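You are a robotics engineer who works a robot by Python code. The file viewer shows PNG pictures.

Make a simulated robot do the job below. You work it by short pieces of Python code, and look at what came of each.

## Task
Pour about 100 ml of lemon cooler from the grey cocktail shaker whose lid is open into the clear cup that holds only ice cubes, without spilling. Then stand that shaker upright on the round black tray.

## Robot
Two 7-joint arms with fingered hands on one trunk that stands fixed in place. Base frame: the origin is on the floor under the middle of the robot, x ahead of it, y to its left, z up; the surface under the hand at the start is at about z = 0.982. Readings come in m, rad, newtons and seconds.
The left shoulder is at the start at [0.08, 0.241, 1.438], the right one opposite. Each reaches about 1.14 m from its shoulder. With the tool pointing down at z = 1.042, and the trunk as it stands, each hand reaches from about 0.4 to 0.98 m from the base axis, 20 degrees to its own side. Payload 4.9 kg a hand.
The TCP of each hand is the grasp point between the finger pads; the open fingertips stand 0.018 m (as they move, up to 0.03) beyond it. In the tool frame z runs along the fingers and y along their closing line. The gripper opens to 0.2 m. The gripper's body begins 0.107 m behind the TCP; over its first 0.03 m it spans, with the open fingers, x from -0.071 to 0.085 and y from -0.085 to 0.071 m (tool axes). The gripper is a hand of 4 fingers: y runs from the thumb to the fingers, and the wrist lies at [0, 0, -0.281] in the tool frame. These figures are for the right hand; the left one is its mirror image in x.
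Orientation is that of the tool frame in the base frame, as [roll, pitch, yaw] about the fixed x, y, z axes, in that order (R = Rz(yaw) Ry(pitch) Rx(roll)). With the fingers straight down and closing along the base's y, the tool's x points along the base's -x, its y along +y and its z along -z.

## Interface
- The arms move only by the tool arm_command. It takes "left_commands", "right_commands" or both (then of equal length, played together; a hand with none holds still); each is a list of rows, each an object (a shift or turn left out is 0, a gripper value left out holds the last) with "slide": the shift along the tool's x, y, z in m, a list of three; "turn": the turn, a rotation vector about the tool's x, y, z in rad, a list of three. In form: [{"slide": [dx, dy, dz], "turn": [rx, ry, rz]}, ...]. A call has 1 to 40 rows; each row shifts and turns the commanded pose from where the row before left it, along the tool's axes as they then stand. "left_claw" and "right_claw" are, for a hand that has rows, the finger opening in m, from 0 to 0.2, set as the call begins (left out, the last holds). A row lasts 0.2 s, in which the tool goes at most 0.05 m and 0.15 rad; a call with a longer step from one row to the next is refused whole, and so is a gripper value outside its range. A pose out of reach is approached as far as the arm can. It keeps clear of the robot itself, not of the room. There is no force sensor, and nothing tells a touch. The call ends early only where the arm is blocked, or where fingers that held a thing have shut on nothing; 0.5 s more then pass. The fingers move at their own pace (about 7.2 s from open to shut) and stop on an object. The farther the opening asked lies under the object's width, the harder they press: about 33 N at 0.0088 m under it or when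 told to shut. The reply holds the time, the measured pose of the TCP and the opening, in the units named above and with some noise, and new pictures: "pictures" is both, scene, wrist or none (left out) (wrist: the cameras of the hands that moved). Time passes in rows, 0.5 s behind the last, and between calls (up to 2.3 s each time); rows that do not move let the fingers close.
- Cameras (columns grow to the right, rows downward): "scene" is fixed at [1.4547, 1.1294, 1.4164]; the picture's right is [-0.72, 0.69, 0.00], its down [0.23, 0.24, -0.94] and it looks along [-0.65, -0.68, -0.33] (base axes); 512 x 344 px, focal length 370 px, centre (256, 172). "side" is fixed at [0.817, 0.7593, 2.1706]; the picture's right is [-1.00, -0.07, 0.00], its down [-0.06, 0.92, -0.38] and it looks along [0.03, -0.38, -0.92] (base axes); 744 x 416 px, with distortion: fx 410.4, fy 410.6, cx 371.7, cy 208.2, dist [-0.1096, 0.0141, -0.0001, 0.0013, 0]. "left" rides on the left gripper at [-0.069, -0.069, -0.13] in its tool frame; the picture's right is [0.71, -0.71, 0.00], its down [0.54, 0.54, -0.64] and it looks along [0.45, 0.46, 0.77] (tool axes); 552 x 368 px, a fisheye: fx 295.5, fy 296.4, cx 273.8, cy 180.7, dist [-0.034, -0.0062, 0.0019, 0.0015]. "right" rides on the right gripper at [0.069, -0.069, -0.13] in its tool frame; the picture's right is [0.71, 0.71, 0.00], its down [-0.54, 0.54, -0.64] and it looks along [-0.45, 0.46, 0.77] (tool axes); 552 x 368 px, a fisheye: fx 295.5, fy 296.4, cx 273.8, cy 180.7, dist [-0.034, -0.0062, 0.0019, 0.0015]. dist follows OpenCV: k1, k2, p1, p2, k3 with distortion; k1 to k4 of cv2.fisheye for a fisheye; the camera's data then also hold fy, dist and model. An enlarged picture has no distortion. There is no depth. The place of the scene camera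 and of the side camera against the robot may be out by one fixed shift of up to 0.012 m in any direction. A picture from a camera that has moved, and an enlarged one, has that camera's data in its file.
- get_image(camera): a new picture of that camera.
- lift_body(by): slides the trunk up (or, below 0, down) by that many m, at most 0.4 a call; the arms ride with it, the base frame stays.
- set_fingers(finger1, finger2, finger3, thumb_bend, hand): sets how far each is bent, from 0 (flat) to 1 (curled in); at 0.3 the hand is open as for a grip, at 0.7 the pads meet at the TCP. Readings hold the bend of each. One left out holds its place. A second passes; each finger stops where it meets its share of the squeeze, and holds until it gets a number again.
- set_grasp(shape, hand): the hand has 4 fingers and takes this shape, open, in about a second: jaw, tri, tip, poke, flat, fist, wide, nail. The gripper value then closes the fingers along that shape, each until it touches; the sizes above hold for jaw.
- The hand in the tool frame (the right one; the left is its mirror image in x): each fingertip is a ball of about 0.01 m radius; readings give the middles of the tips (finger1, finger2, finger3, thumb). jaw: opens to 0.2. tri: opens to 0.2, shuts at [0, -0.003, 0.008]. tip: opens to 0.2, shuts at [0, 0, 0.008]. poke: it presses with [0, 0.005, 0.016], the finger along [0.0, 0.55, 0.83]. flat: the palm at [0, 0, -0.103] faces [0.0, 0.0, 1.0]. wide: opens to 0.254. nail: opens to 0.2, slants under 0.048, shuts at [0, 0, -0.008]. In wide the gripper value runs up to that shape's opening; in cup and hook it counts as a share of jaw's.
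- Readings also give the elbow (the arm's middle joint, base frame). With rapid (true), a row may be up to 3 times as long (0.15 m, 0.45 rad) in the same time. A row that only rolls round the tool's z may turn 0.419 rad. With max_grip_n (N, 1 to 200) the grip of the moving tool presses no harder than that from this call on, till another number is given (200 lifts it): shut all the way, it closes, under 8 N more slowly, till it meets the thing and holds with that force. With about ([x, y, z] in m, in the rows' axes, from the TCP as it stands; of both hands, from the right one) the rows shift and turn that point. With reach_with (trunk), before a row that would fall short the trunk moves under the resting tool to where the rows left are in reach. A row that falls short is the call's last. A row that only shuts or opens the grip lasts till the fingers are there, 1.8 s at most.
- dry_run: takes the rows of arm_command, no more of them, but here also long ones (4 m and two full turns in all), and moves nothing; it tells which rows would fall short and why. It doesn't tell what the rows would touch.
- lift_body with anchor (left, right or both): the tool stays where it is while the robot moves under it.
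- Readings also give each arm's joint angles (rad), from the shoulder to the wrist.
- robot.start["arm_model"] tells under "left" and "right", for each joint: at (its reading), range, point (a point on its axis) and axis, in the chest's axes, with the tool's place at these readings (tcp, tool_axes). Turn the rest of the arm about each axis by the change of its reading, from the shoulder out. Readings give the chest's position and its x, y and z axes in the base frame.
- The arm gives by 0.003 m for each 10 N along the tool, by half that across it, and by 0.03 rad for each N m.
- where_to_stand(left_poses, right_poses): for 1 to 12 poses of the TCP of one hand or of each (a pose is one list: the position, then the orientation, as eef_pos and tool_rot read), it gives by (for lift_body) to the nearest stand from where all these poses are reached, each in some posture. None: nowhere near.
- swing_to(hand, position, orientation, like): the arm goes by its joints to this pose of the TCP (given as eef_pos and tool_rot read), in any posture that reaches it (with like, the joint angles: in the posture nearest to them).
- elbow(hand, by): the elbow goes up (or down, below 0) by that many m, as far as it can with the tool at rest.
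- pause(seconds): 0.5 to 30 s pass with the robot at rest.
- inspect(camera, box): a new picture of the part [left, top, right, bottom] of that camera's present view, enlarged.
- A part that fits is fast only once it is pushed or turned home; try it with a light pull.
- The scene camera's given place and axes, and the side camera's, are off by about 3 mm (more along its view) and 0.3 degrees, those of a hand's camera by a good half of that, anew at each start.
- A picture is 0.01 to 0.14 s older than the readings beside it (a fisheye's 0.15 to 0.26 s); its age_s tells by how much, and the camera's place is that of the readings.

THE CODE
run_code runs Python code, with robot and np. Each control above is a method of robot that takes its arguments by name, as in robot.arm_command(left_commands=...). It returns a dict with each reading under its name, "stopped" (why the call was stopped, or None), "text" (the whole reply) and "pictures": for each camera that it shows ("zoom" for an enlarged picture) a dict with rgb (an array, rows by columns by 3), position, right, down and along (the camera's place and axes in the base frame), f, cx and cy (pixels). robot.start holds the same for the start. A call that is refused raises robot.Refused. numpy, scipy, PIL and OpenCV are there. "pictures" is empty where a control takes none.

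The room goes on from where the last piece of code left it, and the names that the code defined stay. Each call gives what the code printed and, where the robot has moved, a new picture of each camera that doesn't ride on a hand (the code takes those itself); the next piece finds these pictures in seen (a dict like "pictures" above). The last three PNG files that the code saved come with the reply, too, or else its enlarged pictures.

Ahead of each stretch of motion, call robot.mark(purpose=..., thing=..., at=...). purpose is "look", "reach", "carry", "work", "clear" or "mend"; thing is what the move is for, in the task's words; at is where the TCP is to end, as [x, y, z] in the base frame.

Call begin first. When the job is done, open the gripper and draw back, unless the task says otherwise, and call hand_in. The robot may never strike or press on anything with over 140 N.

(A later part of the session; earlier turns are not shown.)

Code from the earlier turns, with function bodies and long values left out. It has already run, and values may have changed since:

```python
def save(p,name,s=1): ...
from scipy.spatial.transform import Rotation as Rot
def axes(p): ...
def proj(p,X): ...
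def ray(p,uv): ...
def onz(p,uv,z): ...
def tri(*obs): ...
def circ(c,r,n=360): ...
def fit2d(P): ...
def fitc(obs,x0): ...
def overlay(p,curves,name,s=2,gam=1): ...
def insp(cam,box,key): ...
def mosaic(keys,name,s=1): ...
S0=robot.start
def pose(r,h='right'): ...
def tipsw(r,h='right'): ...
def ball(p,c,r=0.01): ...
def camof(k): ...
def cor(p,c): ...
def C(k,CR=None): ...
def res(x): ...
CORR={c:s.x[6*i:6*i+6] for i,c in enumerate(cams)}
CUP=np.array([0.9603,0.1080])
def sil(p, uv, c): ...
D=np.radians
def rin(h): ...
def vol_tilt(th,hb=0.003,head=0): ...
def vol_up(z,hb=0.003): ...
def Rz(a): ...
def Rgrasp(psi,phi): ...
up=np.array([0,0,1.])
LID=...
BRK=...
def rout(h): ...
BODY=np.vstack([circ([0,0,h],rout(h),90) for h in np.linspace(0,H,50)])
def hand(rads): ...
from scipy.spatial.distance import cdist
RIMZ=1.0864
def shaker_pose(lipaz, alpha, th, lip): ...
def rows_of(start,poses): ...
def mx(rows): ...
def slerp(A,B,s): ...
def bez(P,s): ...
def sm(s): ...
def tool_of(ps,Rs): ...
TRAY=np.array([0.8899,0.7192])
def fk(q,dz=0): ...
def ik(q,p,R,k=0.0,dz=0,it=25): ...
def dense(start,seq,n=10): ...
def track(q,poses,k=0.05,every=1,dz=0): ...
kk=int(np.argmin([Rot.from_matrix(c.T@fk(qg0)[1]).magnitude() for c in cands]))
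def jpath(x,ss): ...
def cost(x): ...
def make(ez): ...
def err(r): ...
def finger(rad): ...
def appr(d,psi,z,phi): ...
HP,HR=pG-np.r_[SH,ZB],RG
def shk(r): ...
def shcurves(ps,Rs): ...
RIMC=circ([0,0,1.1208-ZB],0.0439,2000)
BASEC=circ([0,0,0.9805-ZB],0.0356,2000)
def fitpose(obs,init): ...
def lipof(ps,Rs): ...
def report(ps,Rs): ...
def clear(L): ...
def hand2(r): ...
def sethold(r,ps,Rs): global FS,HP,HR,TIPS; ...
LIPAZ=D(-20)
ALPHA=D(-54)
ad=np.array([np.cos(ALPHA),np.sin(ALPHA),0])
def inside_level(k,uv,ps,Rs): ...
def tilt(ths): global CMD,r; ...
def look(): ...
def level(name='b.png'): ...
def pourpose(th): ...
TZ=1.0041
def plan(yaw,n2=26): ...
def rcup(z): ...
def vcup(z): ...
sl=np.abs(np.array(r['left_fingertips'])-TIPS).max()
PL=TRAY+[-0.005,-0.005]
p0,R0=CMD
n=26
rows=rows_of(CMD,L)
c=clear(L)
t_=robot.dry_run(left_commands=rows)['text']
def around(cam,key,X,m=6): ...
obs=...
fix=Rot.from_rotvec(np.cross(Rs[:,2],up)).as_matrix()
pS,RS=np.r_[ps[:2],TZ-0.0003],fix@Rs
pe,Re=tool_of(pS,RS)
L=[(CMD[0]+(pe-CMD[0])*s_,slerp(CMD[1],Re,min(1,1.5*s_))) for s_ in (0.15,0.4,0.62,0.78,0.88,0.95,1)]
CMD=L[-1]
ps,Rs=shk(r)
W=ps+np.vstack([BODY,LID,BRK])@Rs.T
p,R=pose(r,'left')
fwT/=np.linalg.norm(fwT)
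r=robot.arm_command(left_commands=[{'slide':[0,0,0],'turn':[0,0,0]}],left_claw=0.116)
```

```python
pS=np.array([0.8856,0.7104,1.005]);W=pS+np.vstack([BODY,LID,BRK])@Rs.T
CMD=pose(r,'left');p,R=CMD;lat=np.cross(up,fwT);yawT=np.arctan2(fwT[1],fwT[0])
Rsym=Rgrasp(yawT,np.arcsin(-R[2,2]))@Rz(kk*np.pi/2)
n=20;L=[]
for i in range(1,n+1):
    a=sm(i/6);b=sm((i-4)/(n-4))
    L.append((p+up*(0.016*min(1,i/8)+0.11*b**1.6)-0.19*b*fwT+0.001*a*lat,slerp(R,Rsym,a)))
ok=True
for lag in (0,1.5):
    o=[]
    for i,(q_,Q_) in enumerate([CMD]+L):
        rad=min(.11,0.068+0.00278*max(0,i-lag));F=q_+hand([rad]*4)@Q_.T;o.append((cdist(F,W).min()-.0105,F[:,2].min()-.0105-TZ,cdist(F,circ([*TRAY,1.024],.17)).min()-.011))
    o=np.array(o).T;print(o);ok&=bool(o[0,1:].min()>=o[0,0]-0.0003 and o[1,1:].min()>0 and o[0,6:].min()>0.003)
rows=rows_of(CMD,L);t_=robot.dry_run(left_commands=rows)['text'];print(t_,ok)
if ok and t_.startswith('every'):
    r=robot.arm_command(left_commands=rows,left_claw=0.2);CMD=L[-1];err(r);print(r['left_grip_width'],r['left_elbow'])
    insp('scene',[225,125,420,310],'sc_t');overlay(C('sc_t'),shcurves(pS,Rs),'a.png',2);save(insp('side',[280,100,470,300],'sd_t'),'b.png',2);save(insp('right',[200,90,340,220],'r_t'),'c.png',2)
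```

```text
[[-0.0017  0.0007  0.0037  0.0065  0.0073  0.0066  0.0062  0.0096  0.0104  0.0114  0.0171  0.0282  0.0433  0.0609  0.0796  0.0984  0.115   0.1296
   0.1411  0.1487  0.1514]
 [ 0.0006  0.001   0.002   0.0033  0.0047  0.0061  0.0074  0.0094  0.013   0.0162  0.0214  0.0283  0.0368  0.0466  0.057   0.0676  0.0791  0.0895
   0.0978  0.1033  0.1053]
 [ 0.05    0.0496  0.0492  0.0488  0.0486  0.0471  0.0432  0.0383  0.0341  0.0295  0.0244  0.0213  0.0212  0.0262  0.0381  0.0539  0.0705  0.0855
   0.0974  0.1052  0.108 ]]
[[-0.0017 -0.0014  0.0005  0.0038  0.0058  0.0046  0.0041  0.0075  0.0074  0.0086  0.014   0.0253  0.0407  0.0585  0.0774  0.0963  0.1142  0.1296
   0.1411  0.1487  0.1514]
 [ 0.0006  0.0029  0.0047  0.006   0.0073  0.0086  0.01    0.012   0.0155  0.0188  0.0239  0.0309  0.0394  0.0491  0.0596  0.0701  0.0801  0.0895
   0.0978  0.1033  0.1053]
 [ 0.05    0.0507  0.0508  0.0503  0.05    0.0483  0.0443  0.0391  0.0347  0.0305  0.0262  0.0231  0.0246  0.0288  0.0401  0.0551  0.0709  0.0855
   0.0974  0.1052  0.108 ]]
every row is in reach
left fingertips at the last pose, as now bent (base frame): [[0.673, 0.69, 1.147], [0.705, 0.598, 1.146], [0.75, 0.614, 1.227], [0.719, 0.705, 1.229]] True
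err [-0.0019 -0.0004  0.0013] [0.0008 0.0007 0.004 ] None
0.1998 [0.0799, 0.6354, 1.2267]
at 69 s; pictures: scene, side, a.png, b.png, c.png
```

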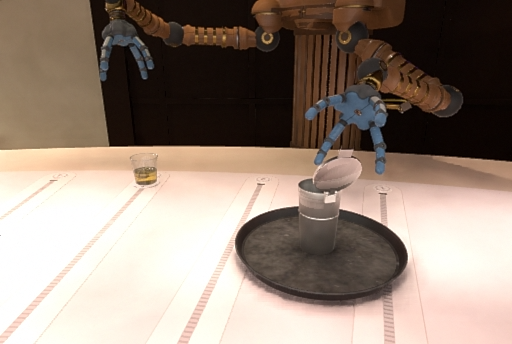

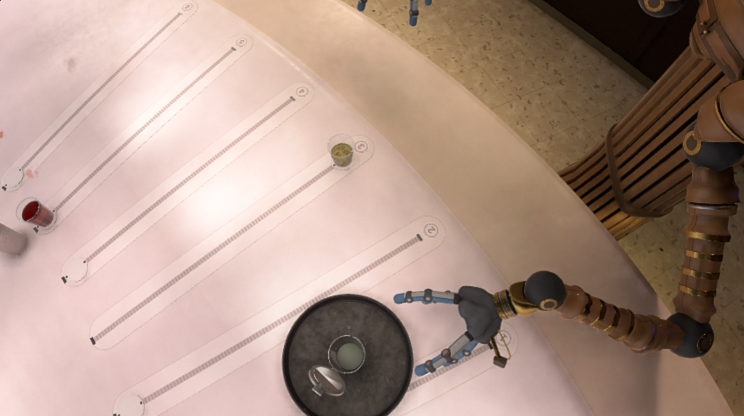

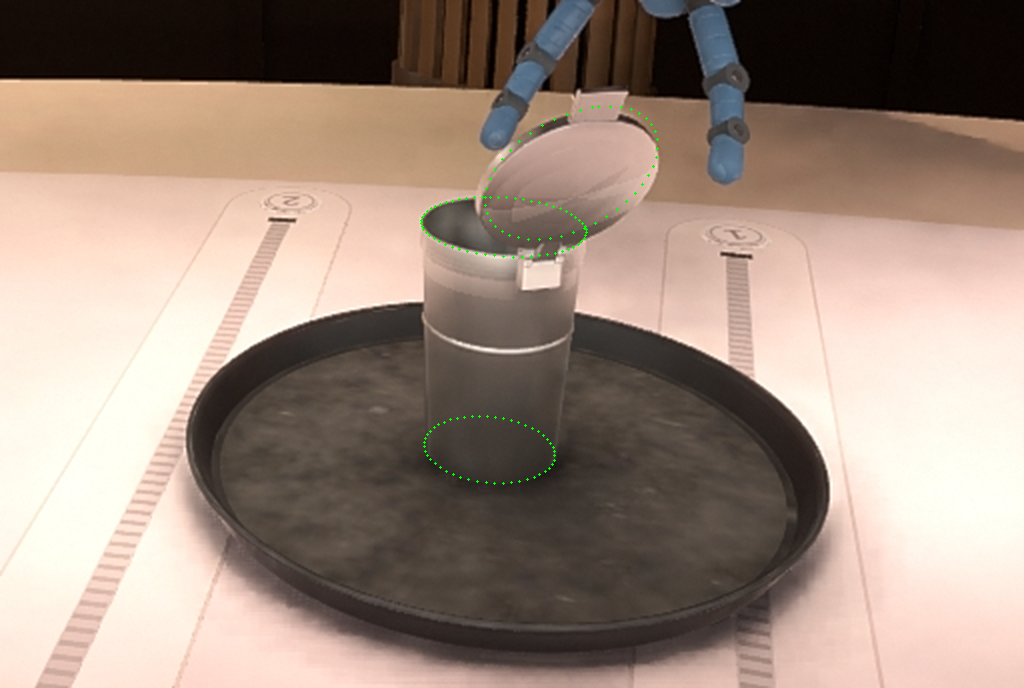

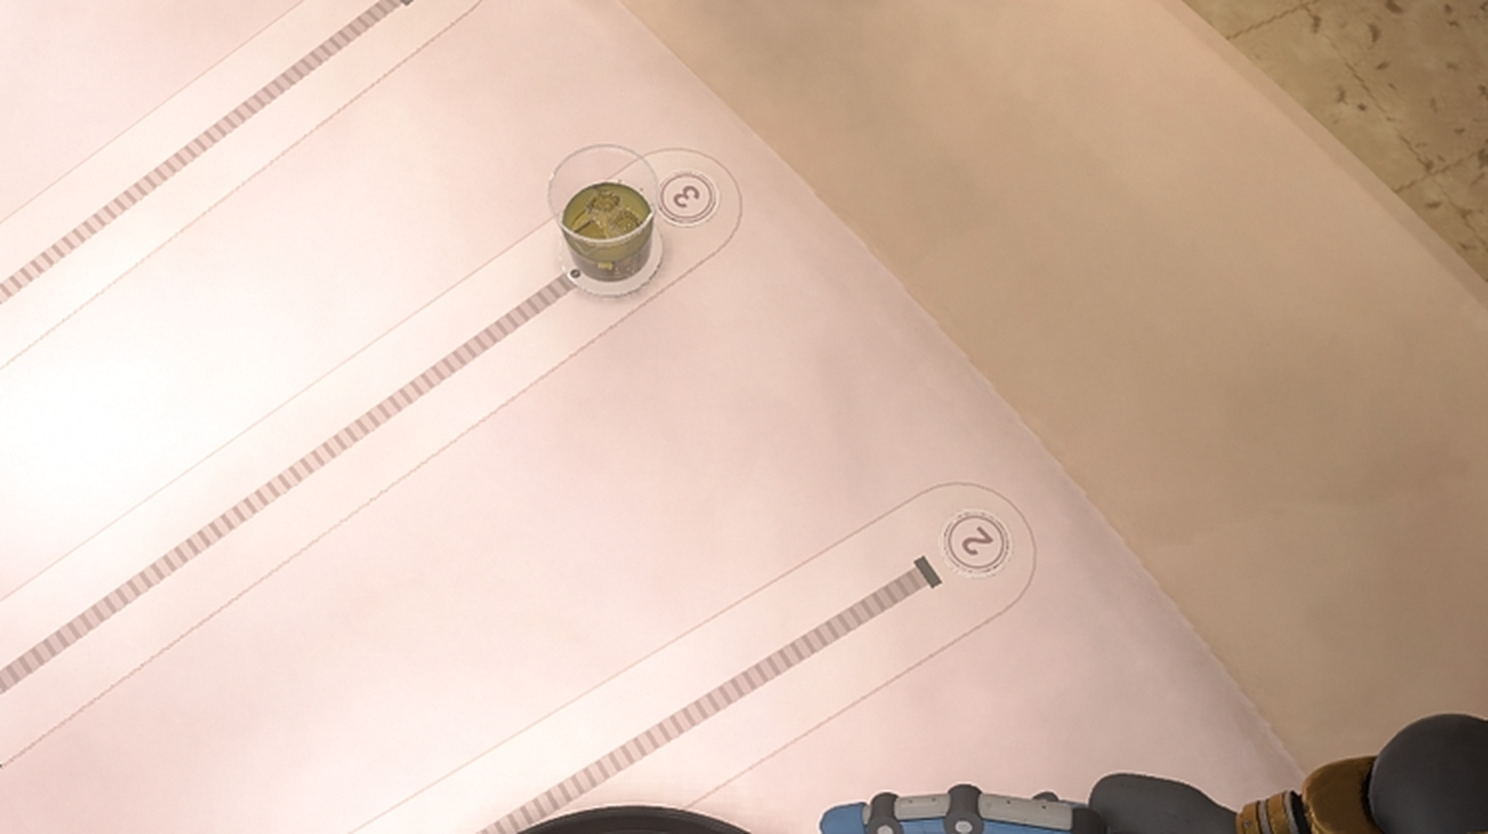

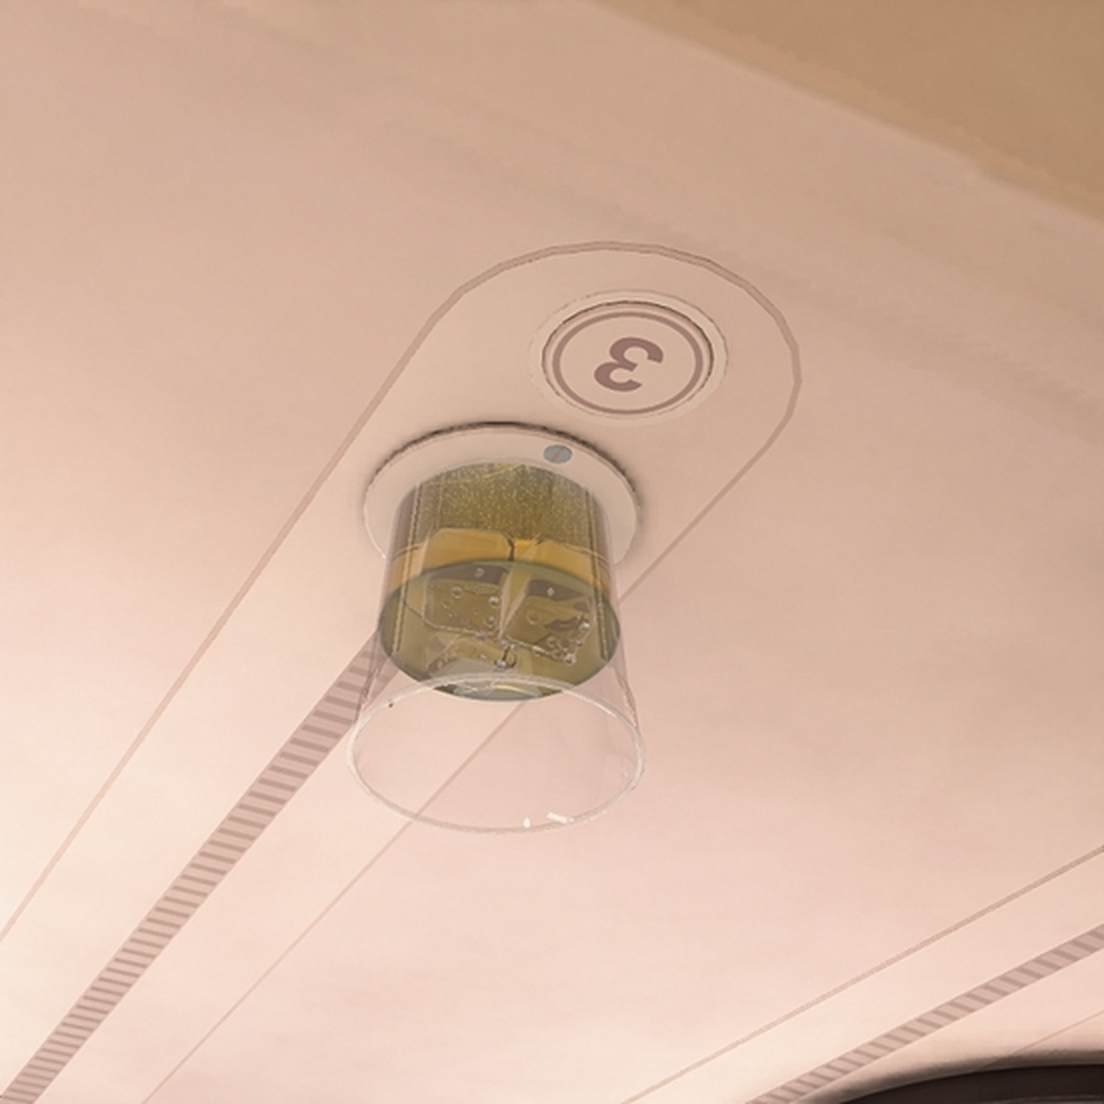

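Request:
hand_in()

```text
Handed in.
```

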